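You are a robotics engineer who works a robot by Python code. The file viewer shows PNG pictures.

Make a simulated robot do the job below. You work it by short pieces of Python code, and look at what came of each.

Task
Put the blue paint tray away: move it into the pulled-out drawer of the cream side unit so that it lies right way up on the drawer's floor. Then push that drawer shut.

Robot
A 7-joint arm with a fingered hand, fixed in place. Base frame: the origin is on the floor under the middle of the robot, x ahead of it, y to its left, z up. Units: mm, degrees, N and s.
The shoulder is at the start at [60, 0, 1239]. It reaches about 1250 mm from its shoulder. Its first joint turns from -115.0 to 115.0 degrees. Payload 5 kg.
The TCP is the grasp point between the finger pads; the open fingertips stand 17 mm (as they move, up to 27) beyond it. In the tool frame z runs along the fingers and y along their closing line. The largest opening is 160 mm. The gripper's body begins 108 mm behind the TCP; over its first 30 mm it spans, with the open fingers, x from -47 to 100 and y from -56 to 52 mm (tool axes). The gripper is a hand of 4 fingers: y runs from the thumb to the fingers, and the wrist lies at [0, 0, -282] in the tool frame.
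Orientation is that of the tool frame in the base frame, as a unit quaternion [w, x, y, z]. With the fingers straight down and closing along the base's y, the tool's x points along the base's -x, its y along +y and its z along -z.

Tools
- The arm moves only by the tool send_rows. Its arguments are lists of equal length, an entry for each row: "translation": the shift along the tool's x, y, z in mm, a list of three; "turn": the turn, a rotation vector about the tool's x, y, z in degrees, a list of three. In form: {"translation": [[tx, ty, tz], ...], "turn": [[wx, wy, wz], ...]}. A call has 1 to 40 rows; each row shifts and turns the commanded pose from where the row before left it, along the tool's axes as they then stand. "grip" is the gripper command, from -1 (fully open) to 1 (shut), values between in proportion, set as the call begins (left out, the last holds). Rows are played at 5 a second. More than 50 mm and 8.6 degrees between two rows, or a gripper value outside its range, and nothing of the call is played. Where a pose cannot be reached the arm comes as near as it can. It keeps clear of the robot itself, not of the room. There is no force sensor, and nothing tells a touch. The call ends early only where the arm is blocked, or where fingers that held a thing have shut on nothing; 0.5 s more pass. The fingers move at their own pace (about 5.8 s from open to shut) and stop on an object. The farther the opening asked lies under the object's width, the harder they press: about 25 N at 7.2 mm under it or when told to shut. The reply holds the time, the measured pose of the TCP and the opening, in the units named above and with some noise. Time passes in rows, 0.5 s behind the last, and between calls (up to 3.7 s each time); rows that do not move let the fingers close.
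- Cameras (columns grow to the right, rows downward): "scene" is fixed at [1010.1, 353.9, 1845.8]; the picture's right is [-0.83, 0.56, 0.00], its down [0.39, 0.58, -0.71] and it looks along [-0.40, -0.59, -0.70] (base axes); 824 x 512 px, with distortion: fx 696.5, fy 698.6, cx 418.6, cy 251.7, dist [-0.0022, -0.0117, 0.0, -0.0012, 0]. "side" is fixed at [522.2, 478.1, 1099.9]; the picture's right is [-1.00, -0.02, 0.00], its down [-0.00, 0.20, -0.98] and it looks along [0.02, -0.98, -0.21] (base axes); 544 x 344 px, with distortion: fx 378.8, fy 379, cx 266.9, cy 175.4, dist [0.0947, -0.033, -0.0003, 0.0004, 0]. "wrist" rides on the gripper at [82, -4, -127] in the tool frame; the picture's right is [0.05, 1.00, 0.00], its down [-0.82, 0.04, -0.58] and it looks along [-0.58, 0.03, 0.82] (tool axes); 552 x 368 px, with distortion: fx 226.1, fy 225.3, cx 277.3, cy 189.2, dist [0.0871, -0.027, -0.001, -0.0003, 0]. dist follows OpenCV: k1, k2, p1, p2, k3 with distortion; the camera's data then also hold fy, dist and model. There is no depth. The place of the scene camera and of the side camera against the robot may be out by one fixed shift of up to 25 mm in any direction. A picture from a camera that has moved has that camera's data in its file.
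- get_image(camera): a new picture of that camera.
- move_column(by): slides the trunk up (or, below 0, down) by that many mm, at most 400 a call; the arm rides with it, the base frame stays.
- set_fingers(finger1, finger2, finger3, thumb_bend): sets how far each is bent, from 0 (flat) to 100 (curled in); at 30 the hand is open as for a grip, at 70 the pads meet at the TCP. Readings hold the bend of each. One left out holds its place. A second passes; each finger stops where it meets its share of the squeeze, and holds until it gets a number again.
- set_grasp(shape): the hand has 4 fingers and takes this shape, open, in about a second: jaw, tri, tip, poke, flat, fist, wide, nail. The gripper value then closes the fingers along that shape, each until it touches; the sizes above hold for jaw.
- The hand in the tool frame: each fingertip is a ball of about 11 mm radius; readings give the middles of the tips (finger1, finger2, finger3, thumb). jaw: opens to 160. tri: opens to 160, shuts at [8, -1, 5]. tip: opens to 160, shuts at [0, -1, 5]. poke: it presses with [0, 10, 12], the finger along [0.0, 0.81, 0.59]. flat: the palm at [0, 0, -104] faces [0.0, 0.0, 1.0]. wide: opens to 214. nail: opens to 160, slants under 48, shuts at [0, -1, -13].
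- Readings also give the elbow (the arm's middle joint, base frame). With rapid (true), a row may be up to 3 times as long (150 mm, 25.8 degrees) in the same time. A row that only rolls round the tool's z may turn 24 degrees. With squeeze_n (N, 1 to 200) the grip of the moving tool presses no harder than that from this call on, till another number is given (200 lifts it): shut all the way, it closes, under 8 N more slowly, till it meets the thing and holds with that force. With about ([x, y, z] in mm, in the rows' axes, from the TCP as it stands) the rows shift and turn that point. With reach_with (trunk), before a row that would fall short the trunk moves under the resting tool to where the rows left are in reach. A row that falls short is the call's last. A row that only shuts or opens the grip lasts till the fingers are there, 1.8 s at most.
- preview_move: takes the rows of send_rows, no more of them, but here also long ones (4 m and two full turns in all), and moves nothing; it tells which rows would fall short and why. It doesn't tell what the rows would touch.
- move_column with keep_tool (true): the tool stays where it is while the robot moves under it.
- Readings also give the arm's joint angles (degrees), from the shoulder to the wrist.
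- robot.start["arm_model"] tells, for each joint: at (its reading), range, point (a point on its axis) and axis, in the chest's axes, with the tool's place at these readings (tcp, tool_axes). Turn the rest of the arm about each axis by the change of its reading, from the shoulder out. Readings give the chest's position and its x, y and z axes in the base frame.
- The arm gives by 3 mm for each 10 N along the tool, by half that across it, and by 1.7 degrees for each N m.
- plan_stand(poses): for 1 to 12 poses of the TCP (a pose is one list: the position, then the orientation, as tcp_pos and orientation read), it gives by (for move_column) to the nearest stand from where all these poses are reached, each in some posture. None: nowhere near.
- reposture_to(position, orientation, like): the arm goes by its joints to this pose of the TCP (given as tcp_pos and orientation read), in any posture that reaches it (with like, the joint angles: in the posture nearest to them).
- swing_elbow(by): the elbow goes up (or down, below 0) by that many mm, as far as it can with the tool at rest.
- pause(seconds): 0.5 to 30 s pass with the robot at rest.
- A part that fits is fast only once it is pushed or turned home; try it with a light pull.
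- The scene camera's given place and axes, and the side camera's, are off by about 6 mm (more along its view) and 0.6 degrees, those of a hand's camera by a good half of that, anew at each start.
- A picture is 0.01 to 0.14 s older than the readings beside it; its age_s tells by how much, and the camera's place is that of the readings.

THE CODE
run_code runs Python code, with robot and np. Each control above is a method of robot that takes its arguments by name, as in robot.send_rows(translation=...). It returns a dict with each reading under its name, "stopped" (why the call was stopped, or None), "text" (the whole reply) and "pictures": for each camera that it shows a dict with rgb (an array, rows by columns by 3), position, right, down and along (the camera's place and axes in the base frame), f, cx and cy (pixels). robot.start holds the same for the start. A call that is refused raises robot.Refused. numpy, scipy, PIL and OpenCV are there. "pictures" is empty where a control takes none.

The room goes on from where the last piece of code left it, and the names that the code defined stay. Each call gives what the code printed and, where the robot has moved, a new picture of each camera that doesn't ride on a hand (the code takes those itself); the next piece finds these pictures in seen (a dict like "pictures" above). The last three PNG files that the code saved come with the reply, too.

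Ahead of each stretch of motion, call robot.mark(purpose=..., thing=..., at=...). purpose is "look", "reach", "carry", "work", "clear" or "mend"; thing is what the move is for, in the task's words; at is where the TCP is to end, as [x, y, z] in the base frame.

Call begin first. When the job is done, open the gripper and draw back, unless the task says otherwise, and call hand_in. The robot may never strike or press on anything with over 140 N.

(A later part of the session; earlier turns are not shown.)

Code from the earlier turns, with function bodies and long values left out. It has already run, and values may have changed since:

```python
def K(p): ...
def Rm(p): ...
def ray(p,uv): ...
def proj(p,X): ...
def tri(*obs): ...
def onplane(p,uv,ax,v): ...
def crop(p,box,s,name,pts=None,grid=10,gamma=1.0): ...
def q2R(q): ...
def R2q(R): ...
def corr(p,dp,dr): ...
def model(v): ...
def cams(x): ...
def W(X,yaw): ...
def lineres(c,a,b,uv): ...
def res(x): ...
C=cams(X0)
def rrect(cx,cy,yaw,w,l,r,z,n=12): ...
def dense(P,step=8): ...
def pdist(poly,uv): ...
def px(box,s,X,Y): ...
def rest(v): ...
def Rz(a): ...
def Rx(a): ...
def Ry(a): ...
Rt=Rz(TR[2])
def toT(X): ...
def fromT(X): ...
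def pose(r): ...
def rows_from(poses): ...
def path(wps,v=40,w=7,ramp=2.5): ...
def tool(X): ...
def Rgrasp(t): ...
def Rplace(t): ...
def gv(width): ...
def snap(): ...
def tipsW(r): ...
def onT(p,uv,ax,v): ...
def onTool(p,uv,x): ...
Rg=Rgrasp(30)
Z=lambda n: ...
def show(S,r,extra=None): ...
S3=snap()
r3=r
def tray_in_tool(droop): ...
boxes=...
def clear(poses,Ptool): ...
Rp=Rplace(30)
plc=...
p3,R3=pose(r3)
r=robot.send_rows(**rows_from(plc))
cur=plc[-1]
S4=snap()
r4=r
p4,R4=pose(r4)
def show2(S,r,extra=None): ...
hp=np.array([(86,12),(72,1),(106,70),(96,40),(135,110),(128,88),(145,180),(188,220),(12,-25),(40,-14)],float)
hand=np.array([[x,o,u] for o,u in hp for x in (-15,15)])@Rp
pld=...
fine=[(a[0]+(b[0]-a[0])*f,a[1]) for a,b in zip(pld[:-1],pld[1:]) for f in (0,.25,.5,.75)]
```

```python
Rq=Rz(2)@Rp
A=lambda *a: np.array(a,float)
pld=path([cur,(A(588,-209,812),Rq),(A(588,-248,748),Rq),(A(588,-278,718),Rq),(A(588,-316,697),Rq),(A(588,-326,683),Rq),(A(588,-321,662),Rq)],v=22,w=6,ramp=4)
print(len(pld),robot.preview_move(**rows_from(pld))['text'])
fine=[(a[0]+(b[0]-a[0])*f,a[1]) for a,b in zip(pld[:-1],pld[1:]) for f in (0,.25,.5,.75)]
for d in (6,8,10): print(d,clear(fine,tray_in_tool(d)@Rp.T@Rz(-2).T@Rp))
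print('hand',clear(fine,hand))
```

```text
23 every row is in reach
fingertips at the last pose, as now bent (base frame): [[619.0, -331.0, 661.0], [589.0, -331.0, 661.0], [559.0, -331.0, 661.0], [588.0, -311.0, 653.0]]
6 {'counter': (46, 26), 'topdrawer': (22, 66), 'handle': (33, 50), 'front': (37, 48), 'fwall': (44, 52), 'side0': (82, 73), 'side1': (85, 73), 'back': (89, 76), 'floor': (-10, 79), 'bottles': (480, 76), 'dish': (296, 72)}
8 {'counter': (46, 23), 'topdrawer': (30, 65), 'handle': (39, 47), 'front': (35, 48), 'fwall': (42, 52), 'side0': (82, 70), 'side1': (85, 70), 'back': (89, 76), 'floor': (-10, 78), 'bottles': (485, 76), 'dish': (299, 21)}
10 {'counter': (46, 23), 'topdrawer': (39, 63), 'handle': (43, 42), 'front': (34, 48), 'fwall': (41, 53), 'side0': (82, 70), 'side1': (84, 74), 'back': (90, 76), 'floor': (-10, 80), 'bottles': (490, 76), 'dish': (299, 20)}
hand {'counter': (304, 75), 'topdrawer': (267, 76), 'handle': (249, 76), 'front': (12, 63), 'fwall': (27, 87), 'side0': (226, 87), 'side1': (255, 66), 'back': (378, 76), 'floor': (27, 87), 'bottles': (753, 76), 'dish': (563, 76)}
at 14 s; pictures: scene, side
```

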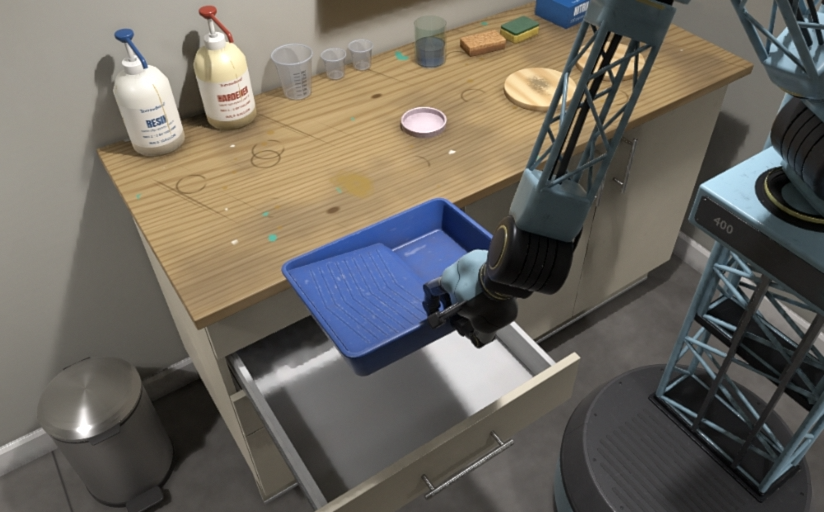

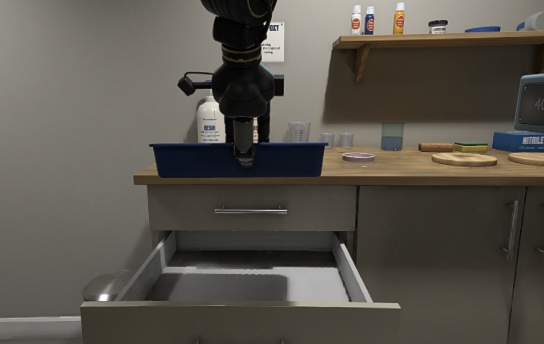

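```python
pld=path([cur,(A(588,-210,815),Rq),(A(588,-254,753),Rq),(A(588,-288,721),Rq),(A(588,-317,699),Rq),(A(588,-326,683),Rq),(A(588,-321,662),Rq)],v=22,w=6,ramp=4)
fine=[(a[0]+(b[0]-a[0])*f,a[1]) for a,b in zip(pld[:-1],pld[1:]) for f in (0,.25,.5,.75)]
c1=clear(fine,tray_in_tool(8)@Rp.T@Rz(-2).T@Rp); c2=clear(fine,hand); print(c1,c2)
assert c1['topdrawer'][0]>=18 and c2['front'][0]>=17
r=robot.send_rows(**rows_from(pld)); cur=pld[-1]; print(r['text'])
S5=snap(); r5=r; p5,R5=pose(r5)
show2(S5,r5,p5+tray_in_tool(0)@R5.T)
```

```text
{'counter': (46, 25), 'topdrawer': (22, 65), 'handle': (35, 49), 'front': (39, 48), 'fwall': (48, 52), 'side0': (82, 71), 'side1': (85, 71), 'back': (89, 76), 'floor': (-10, 76), 'bottles': (485, 76), 'dish': (298, 24)} {'counter': (301, 72), 'topdrawer': (267, 76), 'handle': (249, 76), 'front': (20, 65), 'fwall': (27, 87), 'side0': (226, 87), 'side1': (255, 68), 'back': (378, 76), 'floor': (27, 87), 'bottles': (753, 76), 'dish': (563, 76)}
t: 19.3
tcp_pos: [589.1, -318.4, 662.6]
orientation: [0.259, 0.966, 0.015, 0.008]
gripper_width: 0.0
shape: jaw
bend: [70.0, 71.0, 71.0, 70.0]
fingertips: [[29.7, 10.8, 7.0], [0.7, 9.1, 6.4], [-30.7, 8.3, 5.0], [0.0, -12.3, 3.6]]
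joint angles: [23.2, 70.8, 4.9, 106.5, 72.6, -33.5, -7.3]
elbow: [509.1, -185.4, 1363.4]
joints allow a turn about the tool's z of: [210.0, -360.0]
trunk travel left (down, up): [-594.0, 396.0]
chest position: [0.8, 1.1, 1239.3]
chest axes: [[1.0, -0.0001, 0.0], [0.0001, 1.0, 0.0001], [0.0, -0.0001, 1.0]]
at 19 s; pictures: scene, side, a.png, b.png, c.png
```

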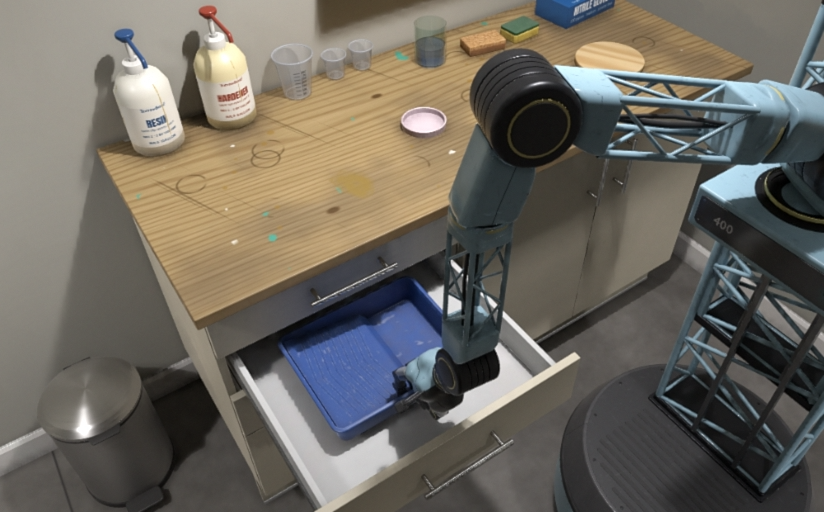

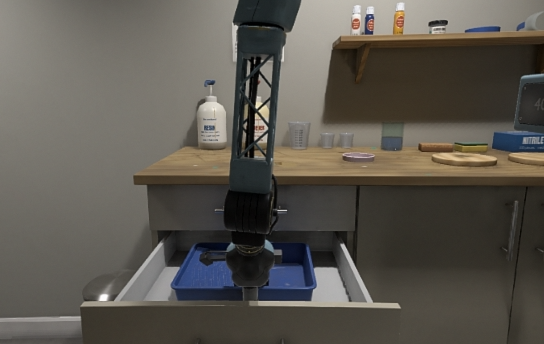

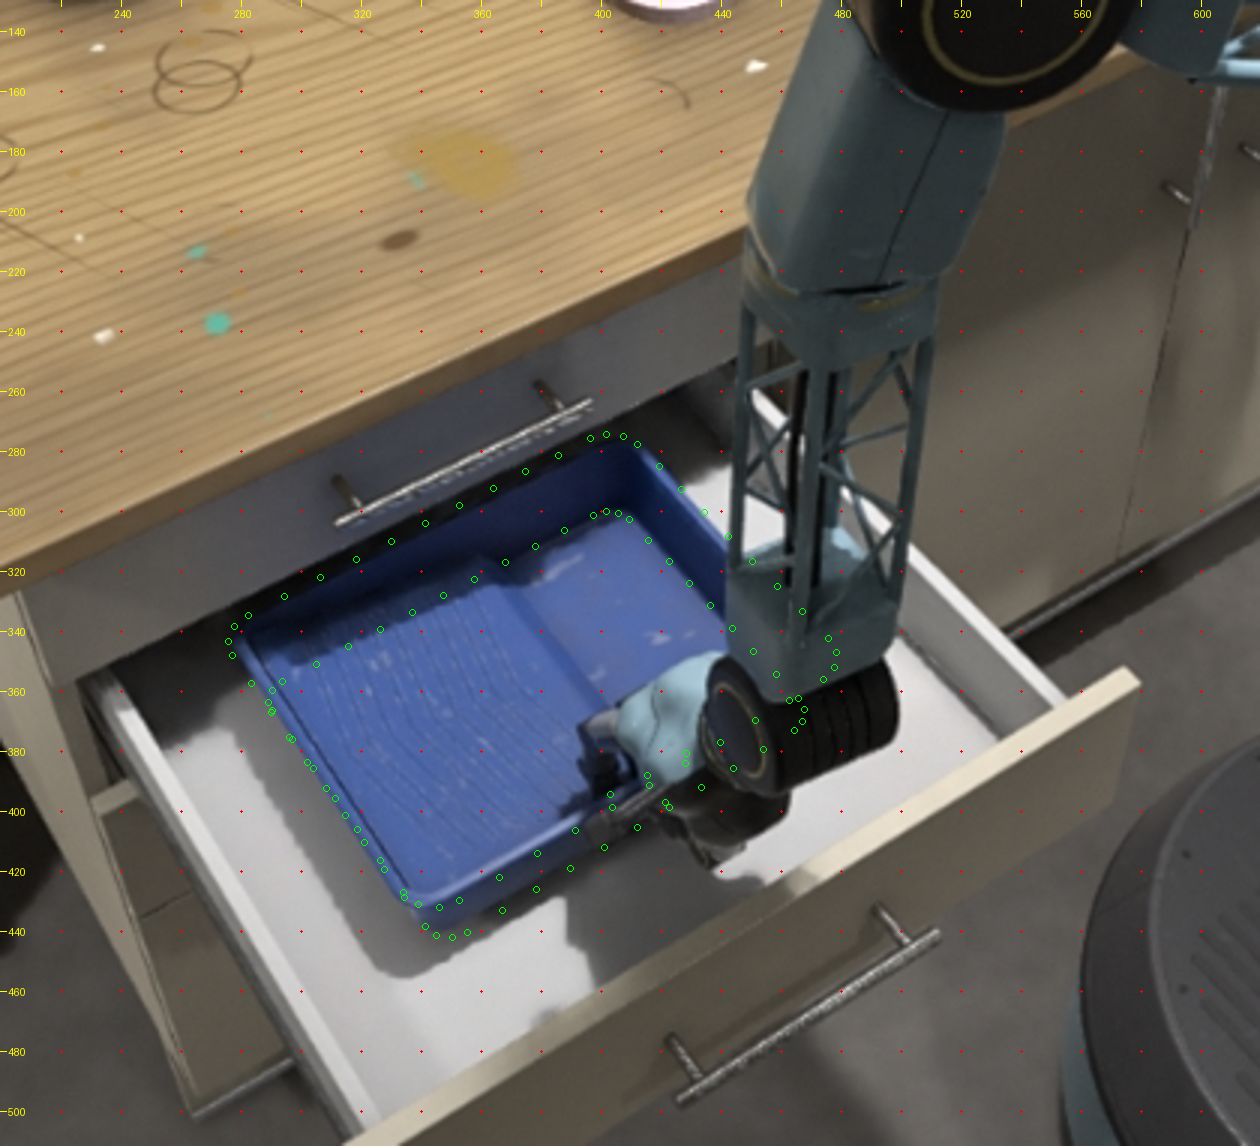

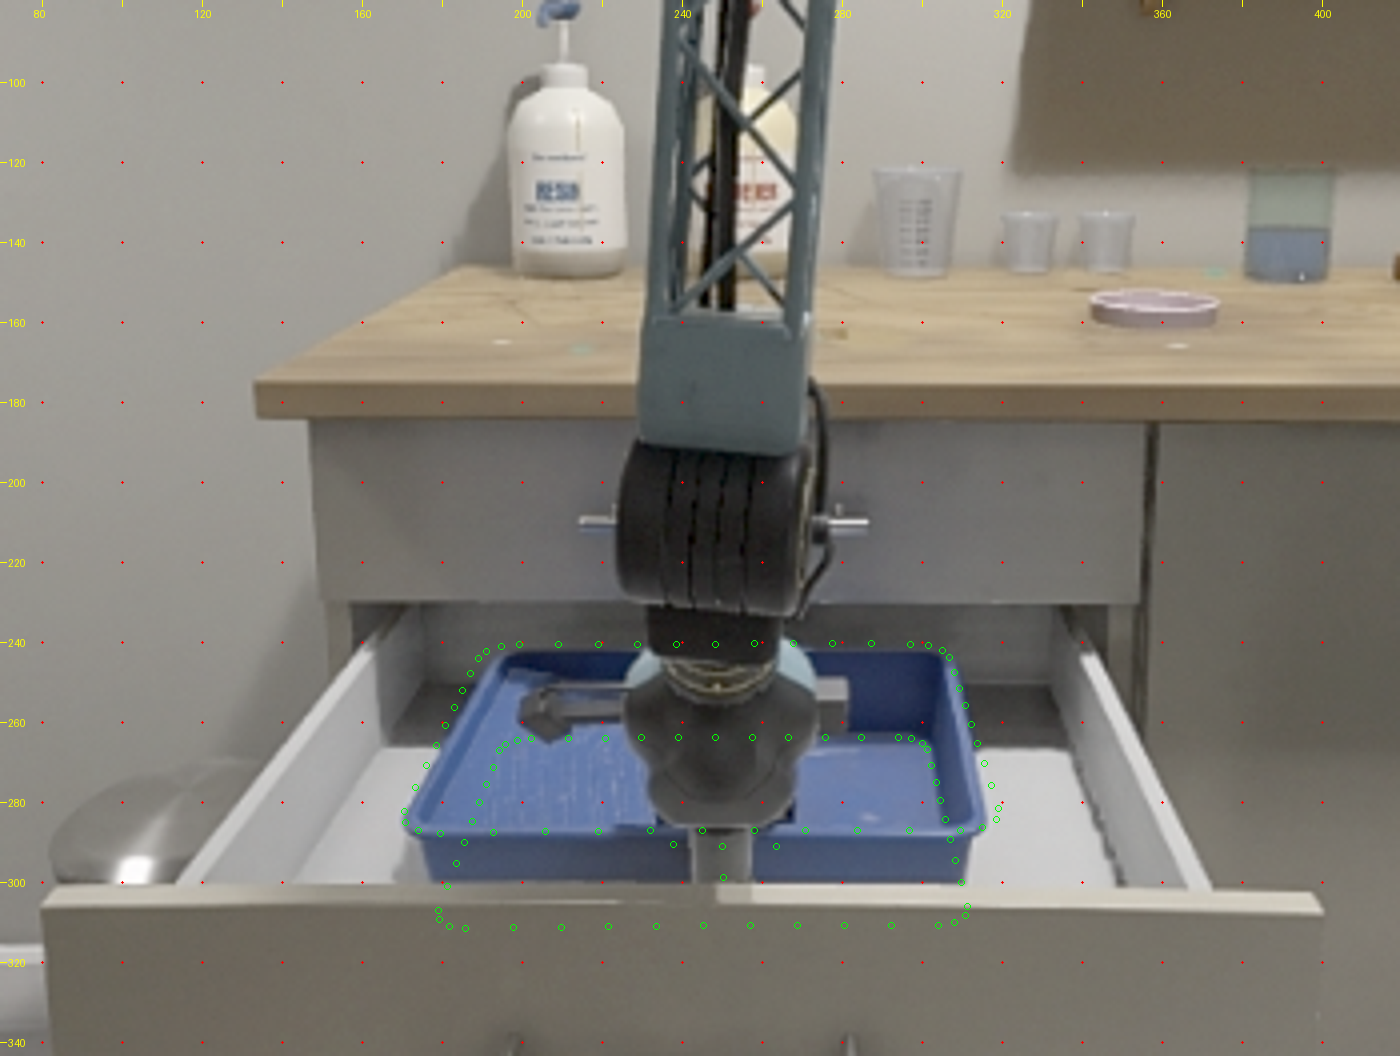

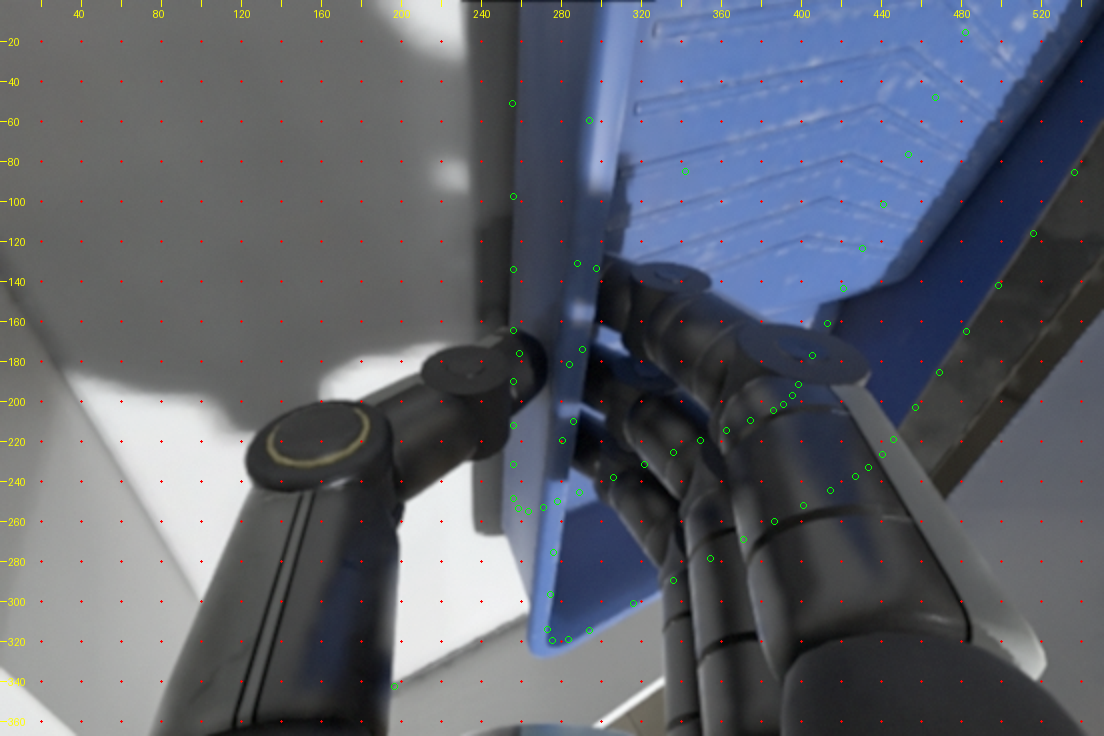

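```python
print('handle end',tri((S4['wrist'],(135,138)),(C['scene'],(512.5,440.7))))
robot.mark(purpose='carry',thing='blue paint tray',at=[588,-321,658])
pl=[cur,(cur[0]+[0,0,-4],cur[1])]
r=robot.send_rows(**rows_from(pl)); cur=pl[-1]; print(r['tcp_pos'],r['stopped'])
robot.mark(purpose='clear',thing='blue paint tray',at=[589,-305,750])
pl=[cur]*7+path([cur,(A(588,-318,700),Rq),(A(589,-305,750),Rq)],v=22,w=6,ramp=2)
r=robot.send_rows(**rows_from(pl),grip=gv(32)); cur=pl[-1]; print(r['text'])
S6=snap(); r6=r
show2(S6,r6,dense(rrect(600,-453,90,276.3,338.3,23,677,n=3),40))
```

```text
handle end (array([ 500.4, -126.1,  660.9]), [2.6, 2.6])
[587.9, -320.3, 661.0] None
t: 24.3
tcp_pos: [589.0, -302.5, 749.0]
orientation: [0.258, 0.966, 0.018, 0.005]
gripper_width: 32.0
shape: jaw
bend: [62.0, 62.0, 62.0, 62.0]
fingertips: [[30.0, 26.8, 6.0], [-0.3, 26.3, 7.8], [-29.7, 26.0, 5.8], [-0.2, -28.8, 4.4]]
joint angles: [22.5, 60.9, 6.0, 113.2, 79.7, -33.4, -13.4]
elbow: [485.5, -167.2, 1442.1]
joints allow a turn about the tool's z of: [220.0, -360.0]
trunk travel left (down, up): [-594.0, 396.0]
chest position: [0.8, 1.2, 1239.9]
chest axes: [[1.0, 0.0, -0.0001], [0.0, 1.0, 0.0], [0.0001, 0.0, 1.0]]
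at 24 s; pictures: scene, side, a.png, b.png, c.png
```

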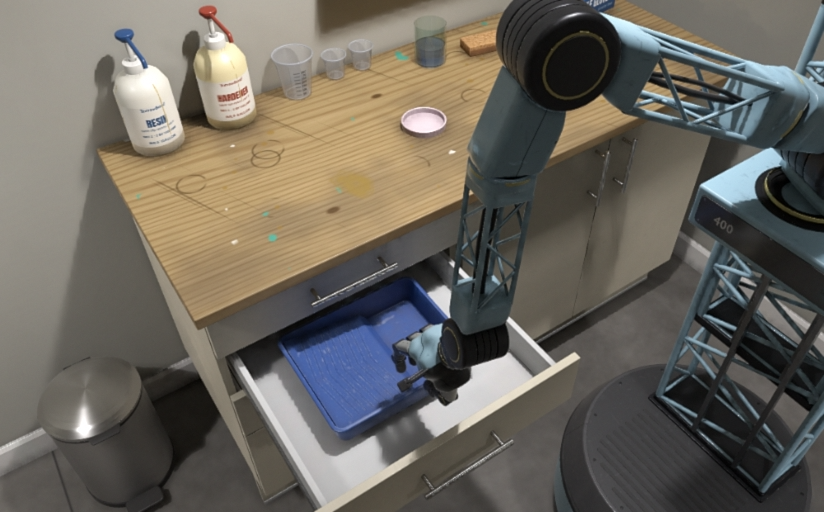

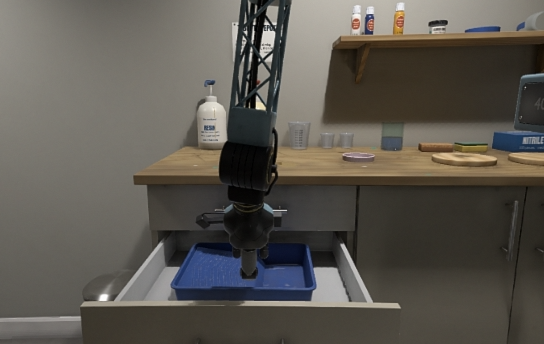

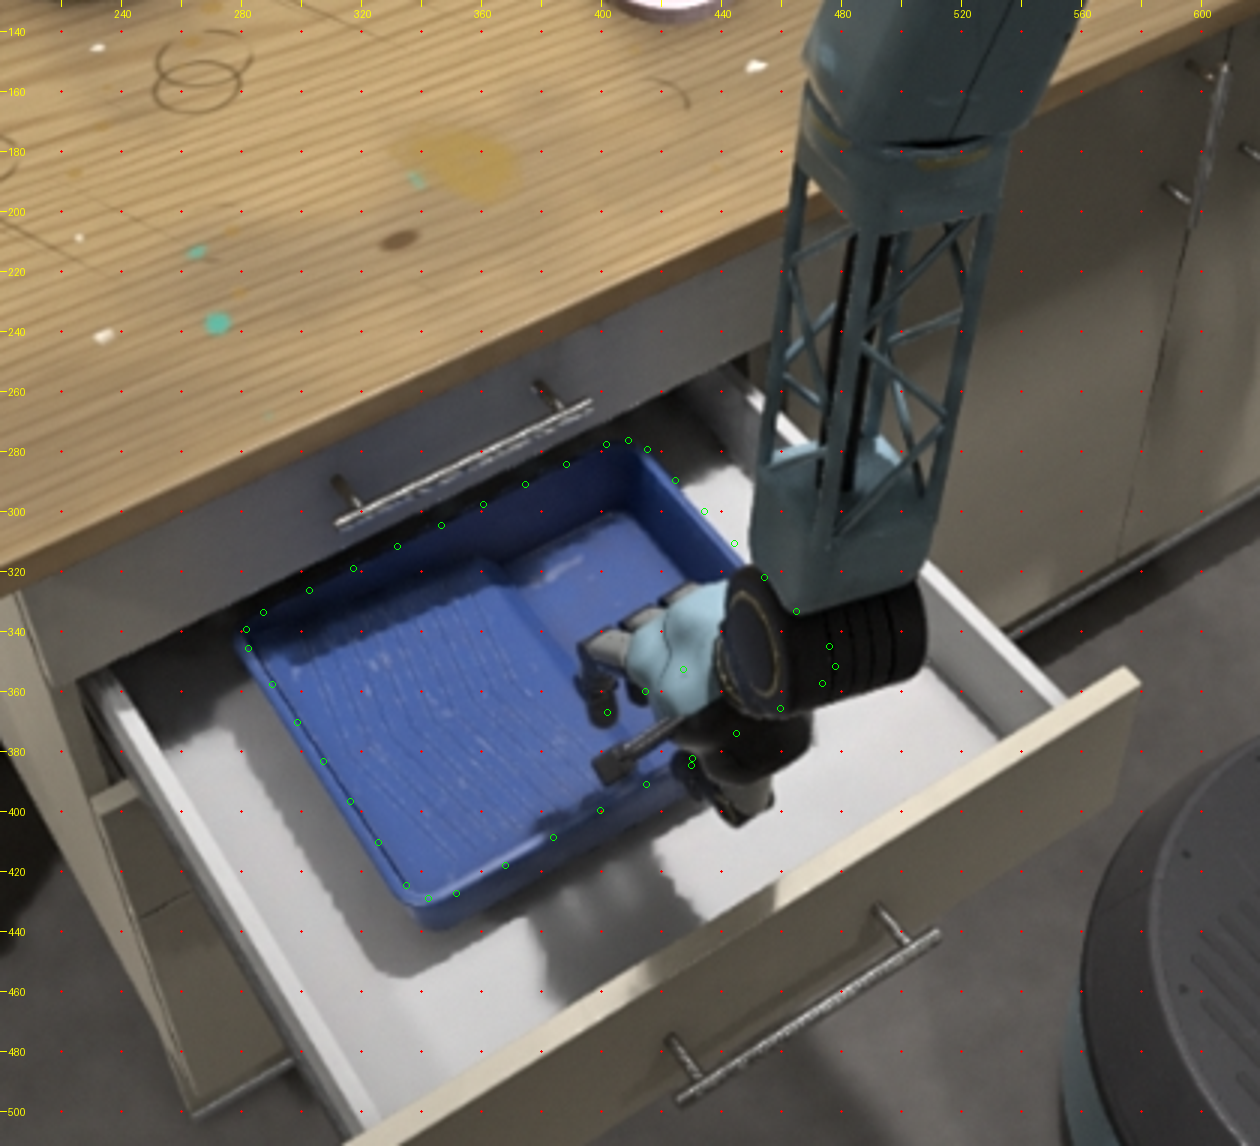

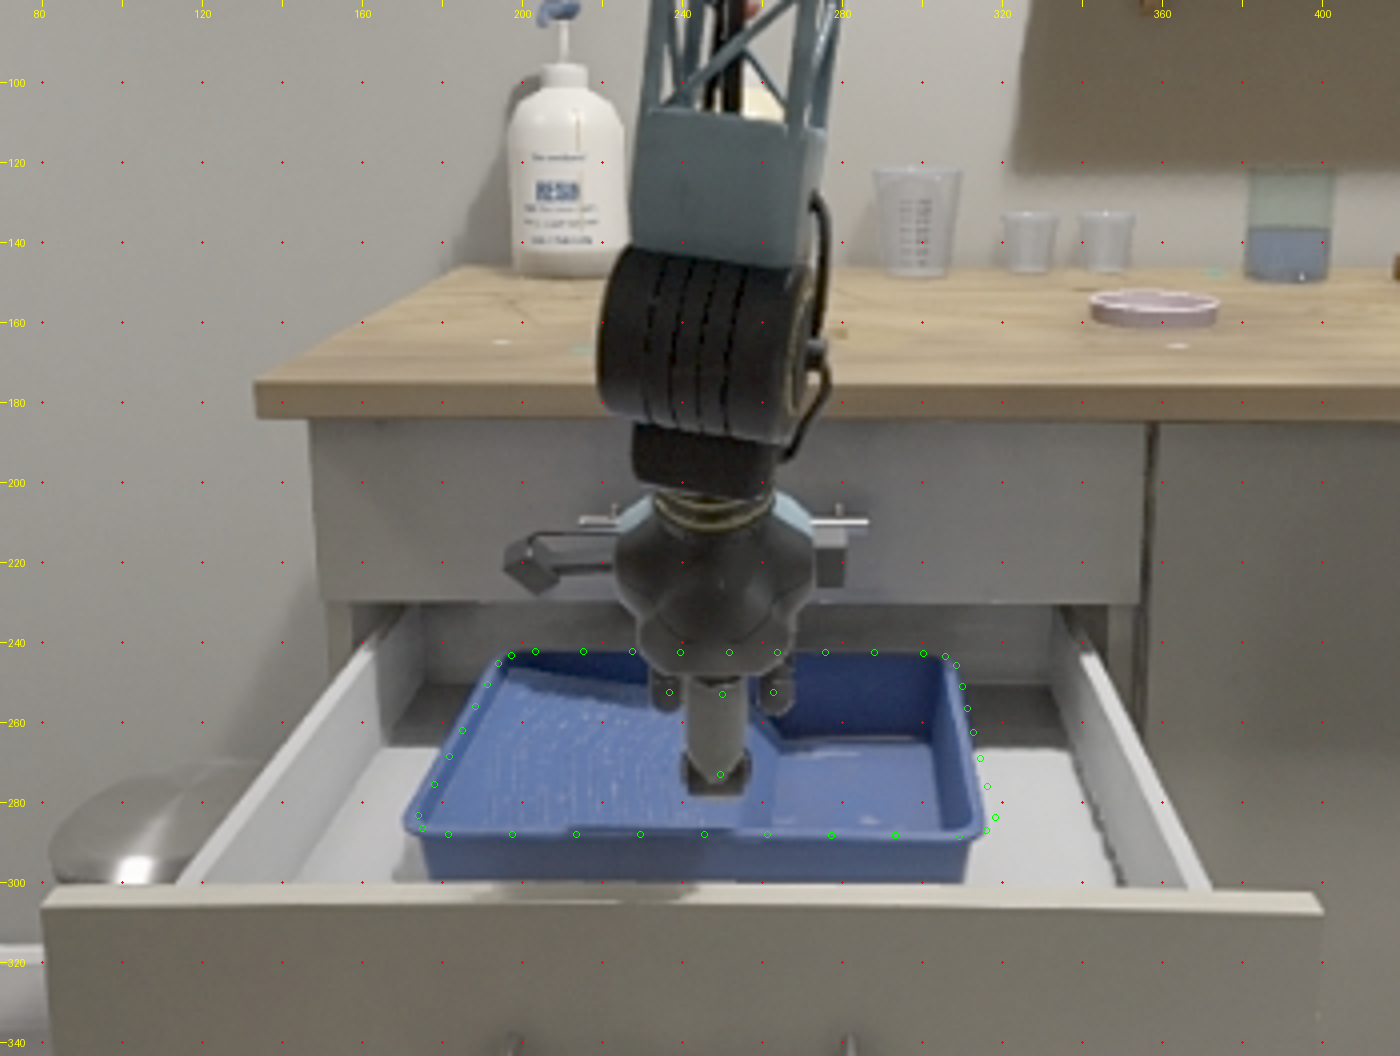

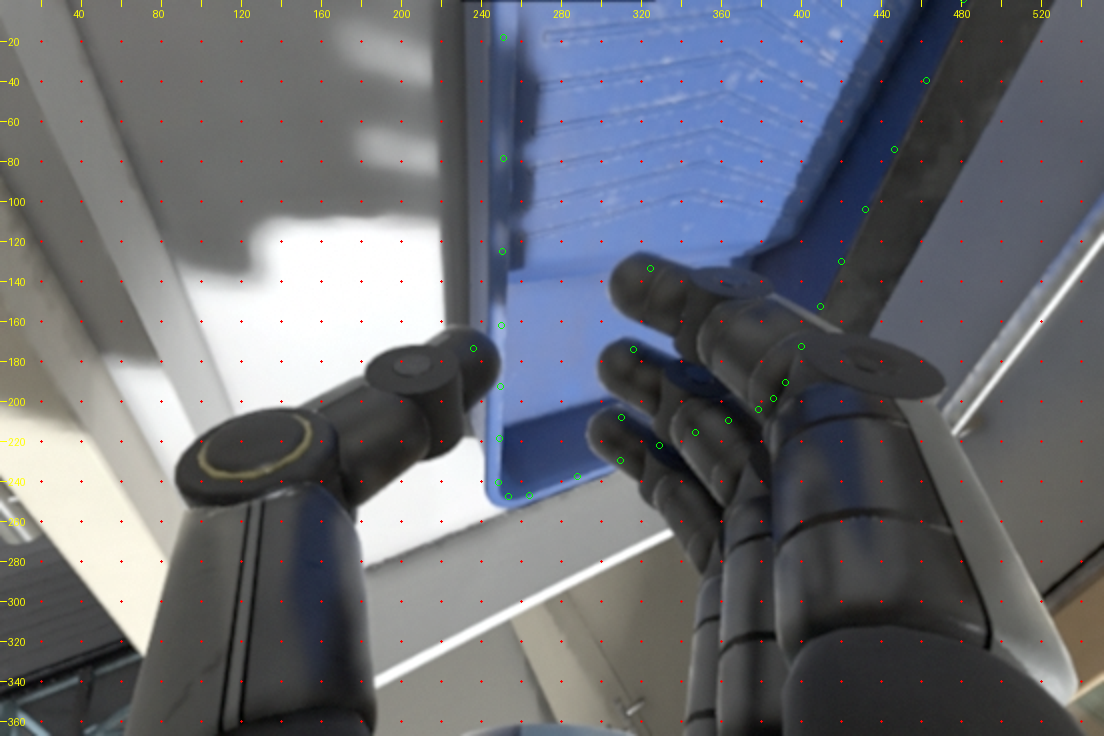

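```python
Rs=Rplace(48)
plp=path([cur,(A(592,-255,782),Rz(1.5)@Rplace(34)),(A(597,-150,783),Rplace(42)),(A(600,-78,722),Rplace(47)),(A(600,-72,638),Rs)],v=36,w=6,ramp=2.5)
pv=robot.preview_move(**rows_from(plp+[(A(600,-512,638),Rs)]))['text']; print(len(plp),pv)
fine=[(a[0]+(b[0]-a[0])*f,a[1]) for a,b in zip(plp[:-1],plp[1:]) for f in (0,.25,.5,.75)]
c2=clear(fine,hand); print(c2)
assert pv.startswith('every') and c2['front'][0]>20
robot.mark(purpose='reach',thing='pulled-out drawer',at=[600,-72,638])
r=robot.send_rows(**rows_from(plp),grip=0.98); cur=plp[-1]; print(r['text'])
S7=snap(); r7=r
hb=dense(np.array([[498.3,-131.2,650],[701.2,-131.2,650]]),25)
show2(S7,r7,hb)
```

```text
14 every row is in reach
fingertips at the last pose, as now bent (base frame): [[630.0, -533.0, 653.0], [600.0, -533.0, 652.0], [570.0, -532.0, 652.0], [600.0, -494.0, 613.0]]
{'counter': (281, 0), 'topdrawer': (280, 0), 'handle': (243, 0), 'front': (37, 20), 'fwall': (66, 18), 'side0': (232, 0), 'side1': (256, 21), 'back': (400, 0), 'floor': (114, 0), 'bottles': (756, 0), 'dish': (557, 0)}
t: 27.3
tcp_pos: [599.6, -69.4, 636.9]
orientation: [0.406, 0.914, 0.001, 0.0]
gripper_width: 0.0
shape: jaw
bend: [71.0, 70.0, 72.0, 70.0]
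fingertips: [[29.8, 6.0, 6.7], [-0.2, 9.8, 6.6], [-29.9, 5.6, 5.7], [-0.1, -11.3, 4.5]]
joint angles: [-4.7, 80.8, 10.9, 98.2, 96.3, -58.7, 0.0]
elbow: [558.7, 51.1, 1275.8]
joints allow a turn about the tool's z of: [210.0, -170.0]
trunk travel left (down, up): [-594.0, 396.0]
chest position: [0.8, 1.4, 1239.9]
chest axes: [[1.0, 0.0001, -0.0001], [-0.0001, 1.0, -0.0002], [0.0001, 0.0002, 1.0]]
at 27 s; pictures: scene, side, a.png, b.png, c.png
```

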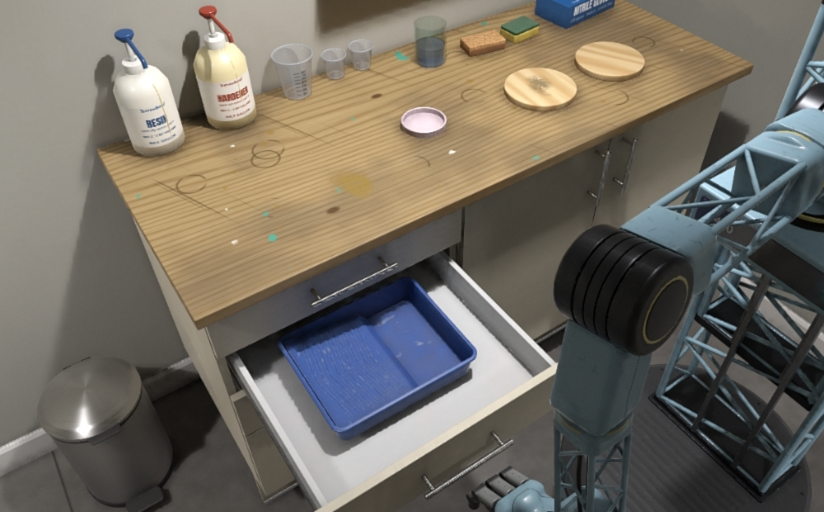

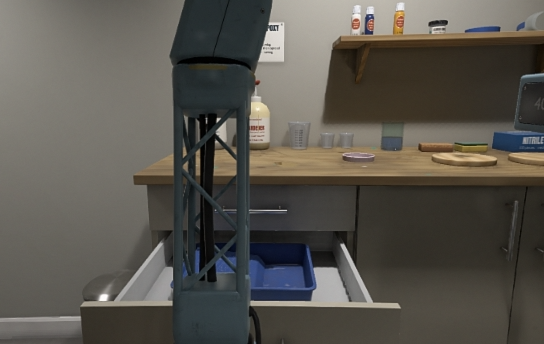

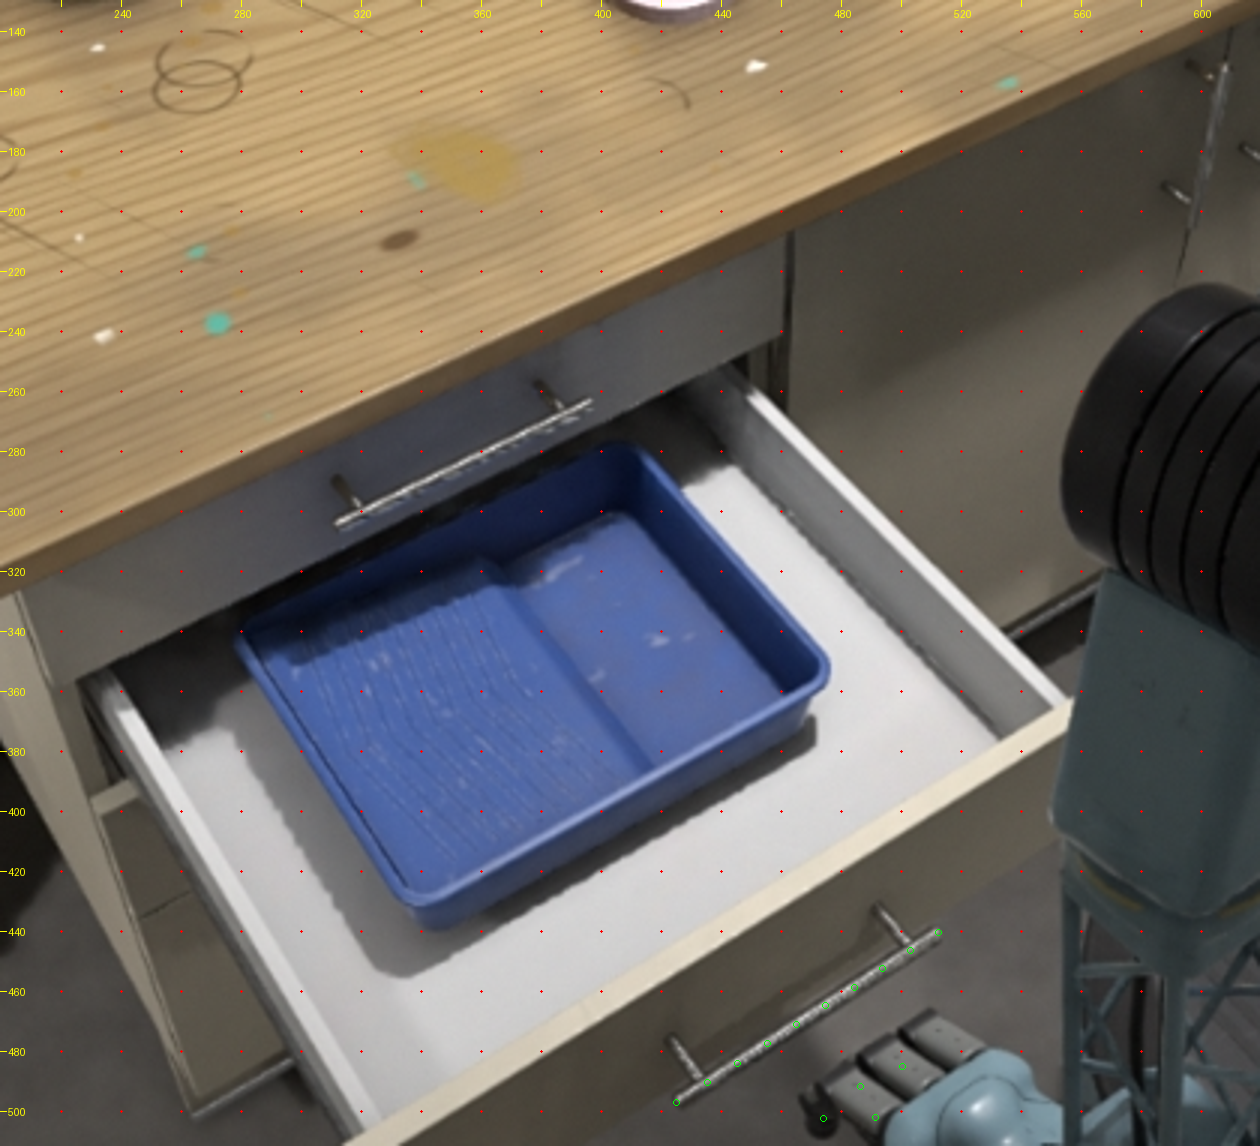

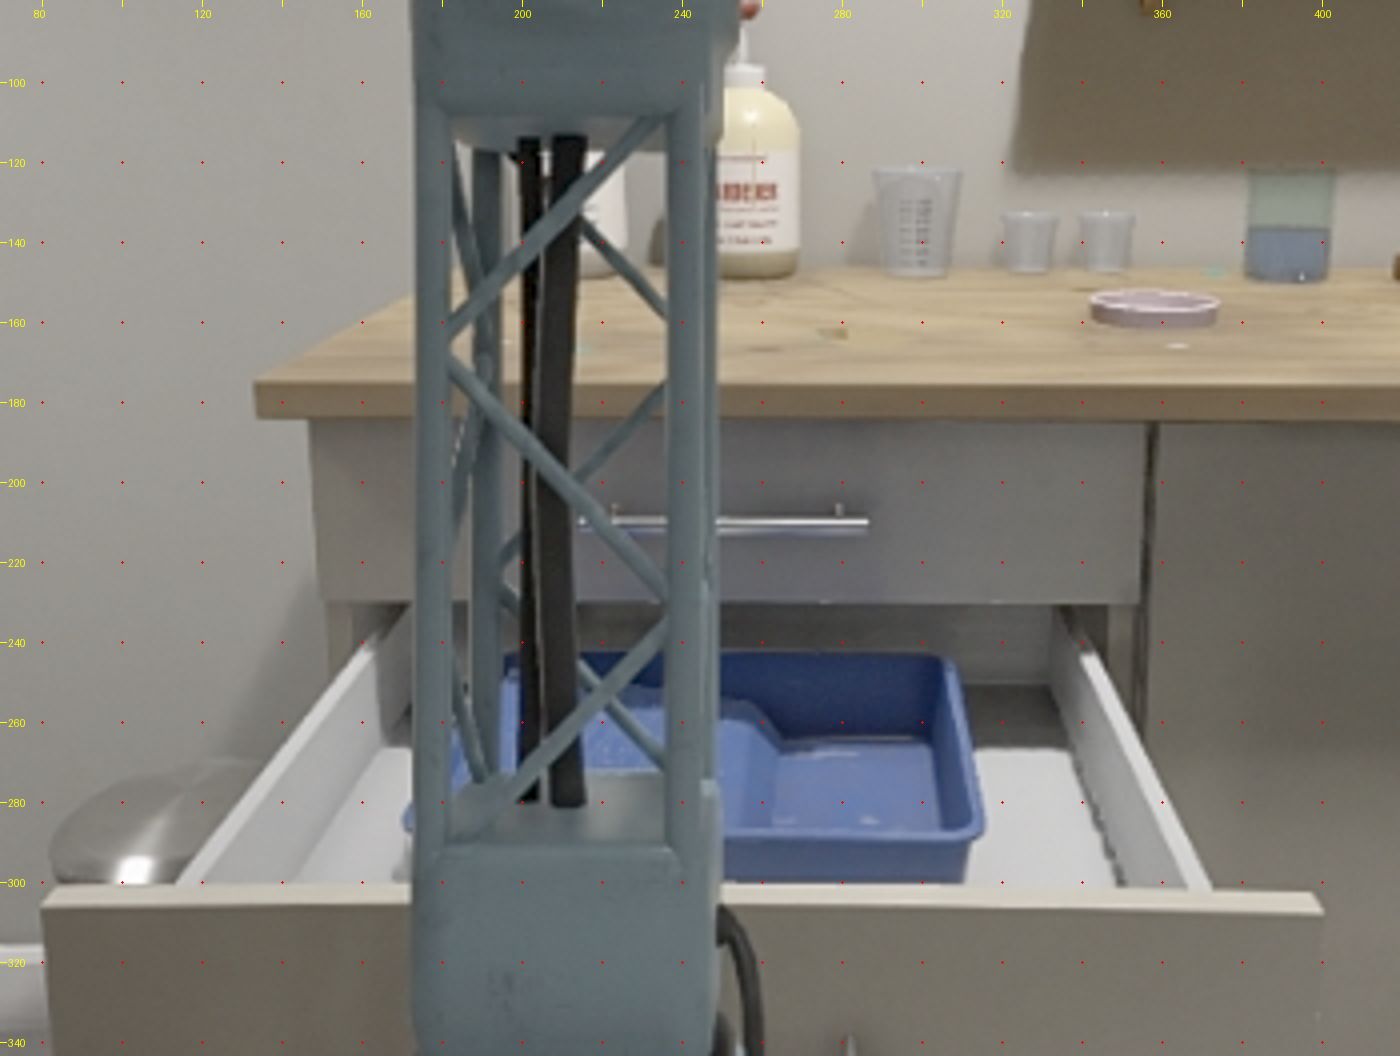

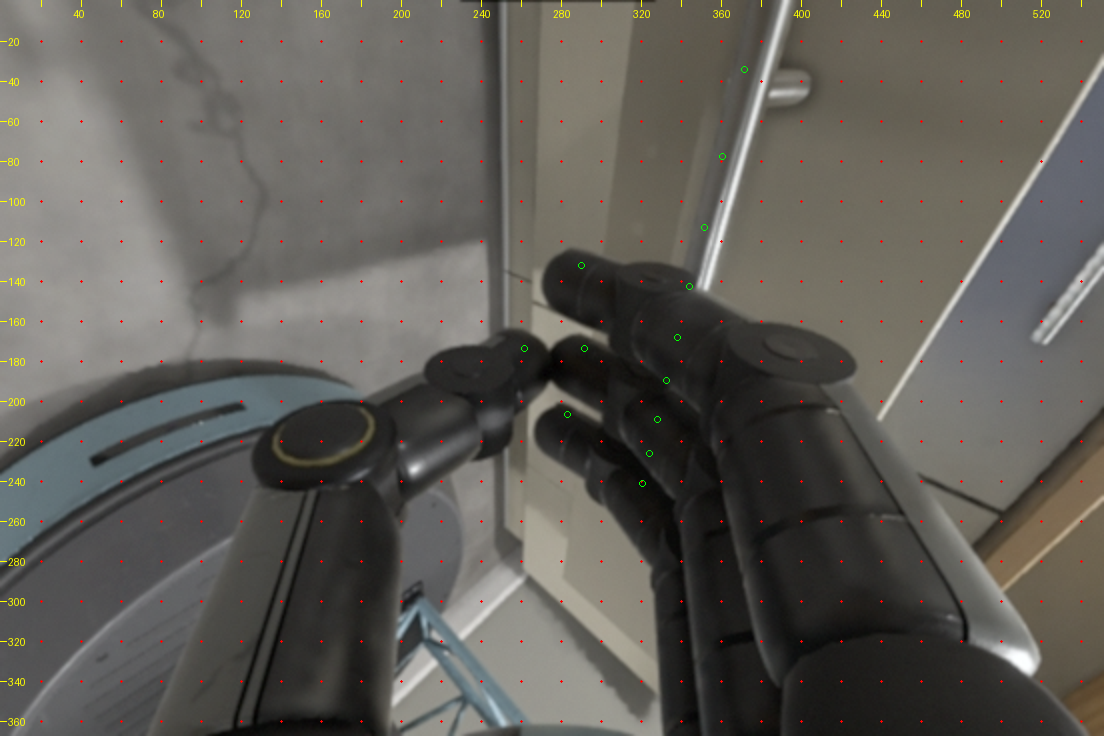

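```python
robot.mark(purpose='work',thing='pulled-out drawer',at=[600,-510,638])
steps=np.array([6,10,10,10,12,16,20]+[25]*11+[22,17,12,8,4],float); steps*=426/steps.sum()
pl=[cur]+[(cur[0]+[0,-d,0],Rs) for d in np.cumsum(steps)]
r=robot.send_rows(**rows_from(pl)); cur=pl[-1]; print(r['text'])
S8=snap(); r8=r
hb2=hb+[0,-404.7,0]
fr=dense(np.array([[299.4,-574.6,719.4],[900.3,-574.6,719.4],[900.3,-574.6,580],[299.4,-574.6,580],[299.4,-574.6,719.4]]),150)
def show3(S):
    crop(S['scene'],(200,230,480,410),5,'a.png',pts=proj(S['scene'],np.r_[hb2[[0,-1]],fr]),gamma=.7)
    crop(S['side'],(130,170,380,300),6,'b.png',pts=proj(S['side'],np.r_[hb2[[0,-1]],fr]),gamma=.6)
    crop(S['wrist'],(0,0,552,368),2,'c.png',pts=proj(S['wrist'],np.r_[hb2,dense(np.array([[350,-574.6,719.4],[700,-574.6,719.4]]),30)]),grid=20,gamma=.8)
show3(S8)
```

```text
t: 32.4
tcp_pos: [601.2, -496.5, 637.0]
orientation: [0.406, 0.914, 0.001, 0.0]
gripper_width: 0.0
shape: jaw
bend: [72.0, 71.0, 73.0, 71.0]
fingertips: [[29.8, 3.2, 5.4], [0.7, 8.8, 5.8], [-30.0, 2.5, 5.2], [0.2, -9.6, 1.9]]
joint angles: [20.9, 81.5, -8.7, 90.4, 73.7, -37.0, -7.3]
elbow: [523.6, -184.9, 1274.2]
joints allow a turn about the tool's z of: [220.0, -170.0]
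trunk travel left (down, up): [-594.0, 396.0]
chest position: [0.8, 1.1, 1239.9]
chest axes: [[1.0, -0.0004, -0.0001], [0.0004, 1.0, 0.0], [0.0001, 0.0, 1.0]]
at 32 s; pictures: scene, side, a.png, b.png, c.png
```

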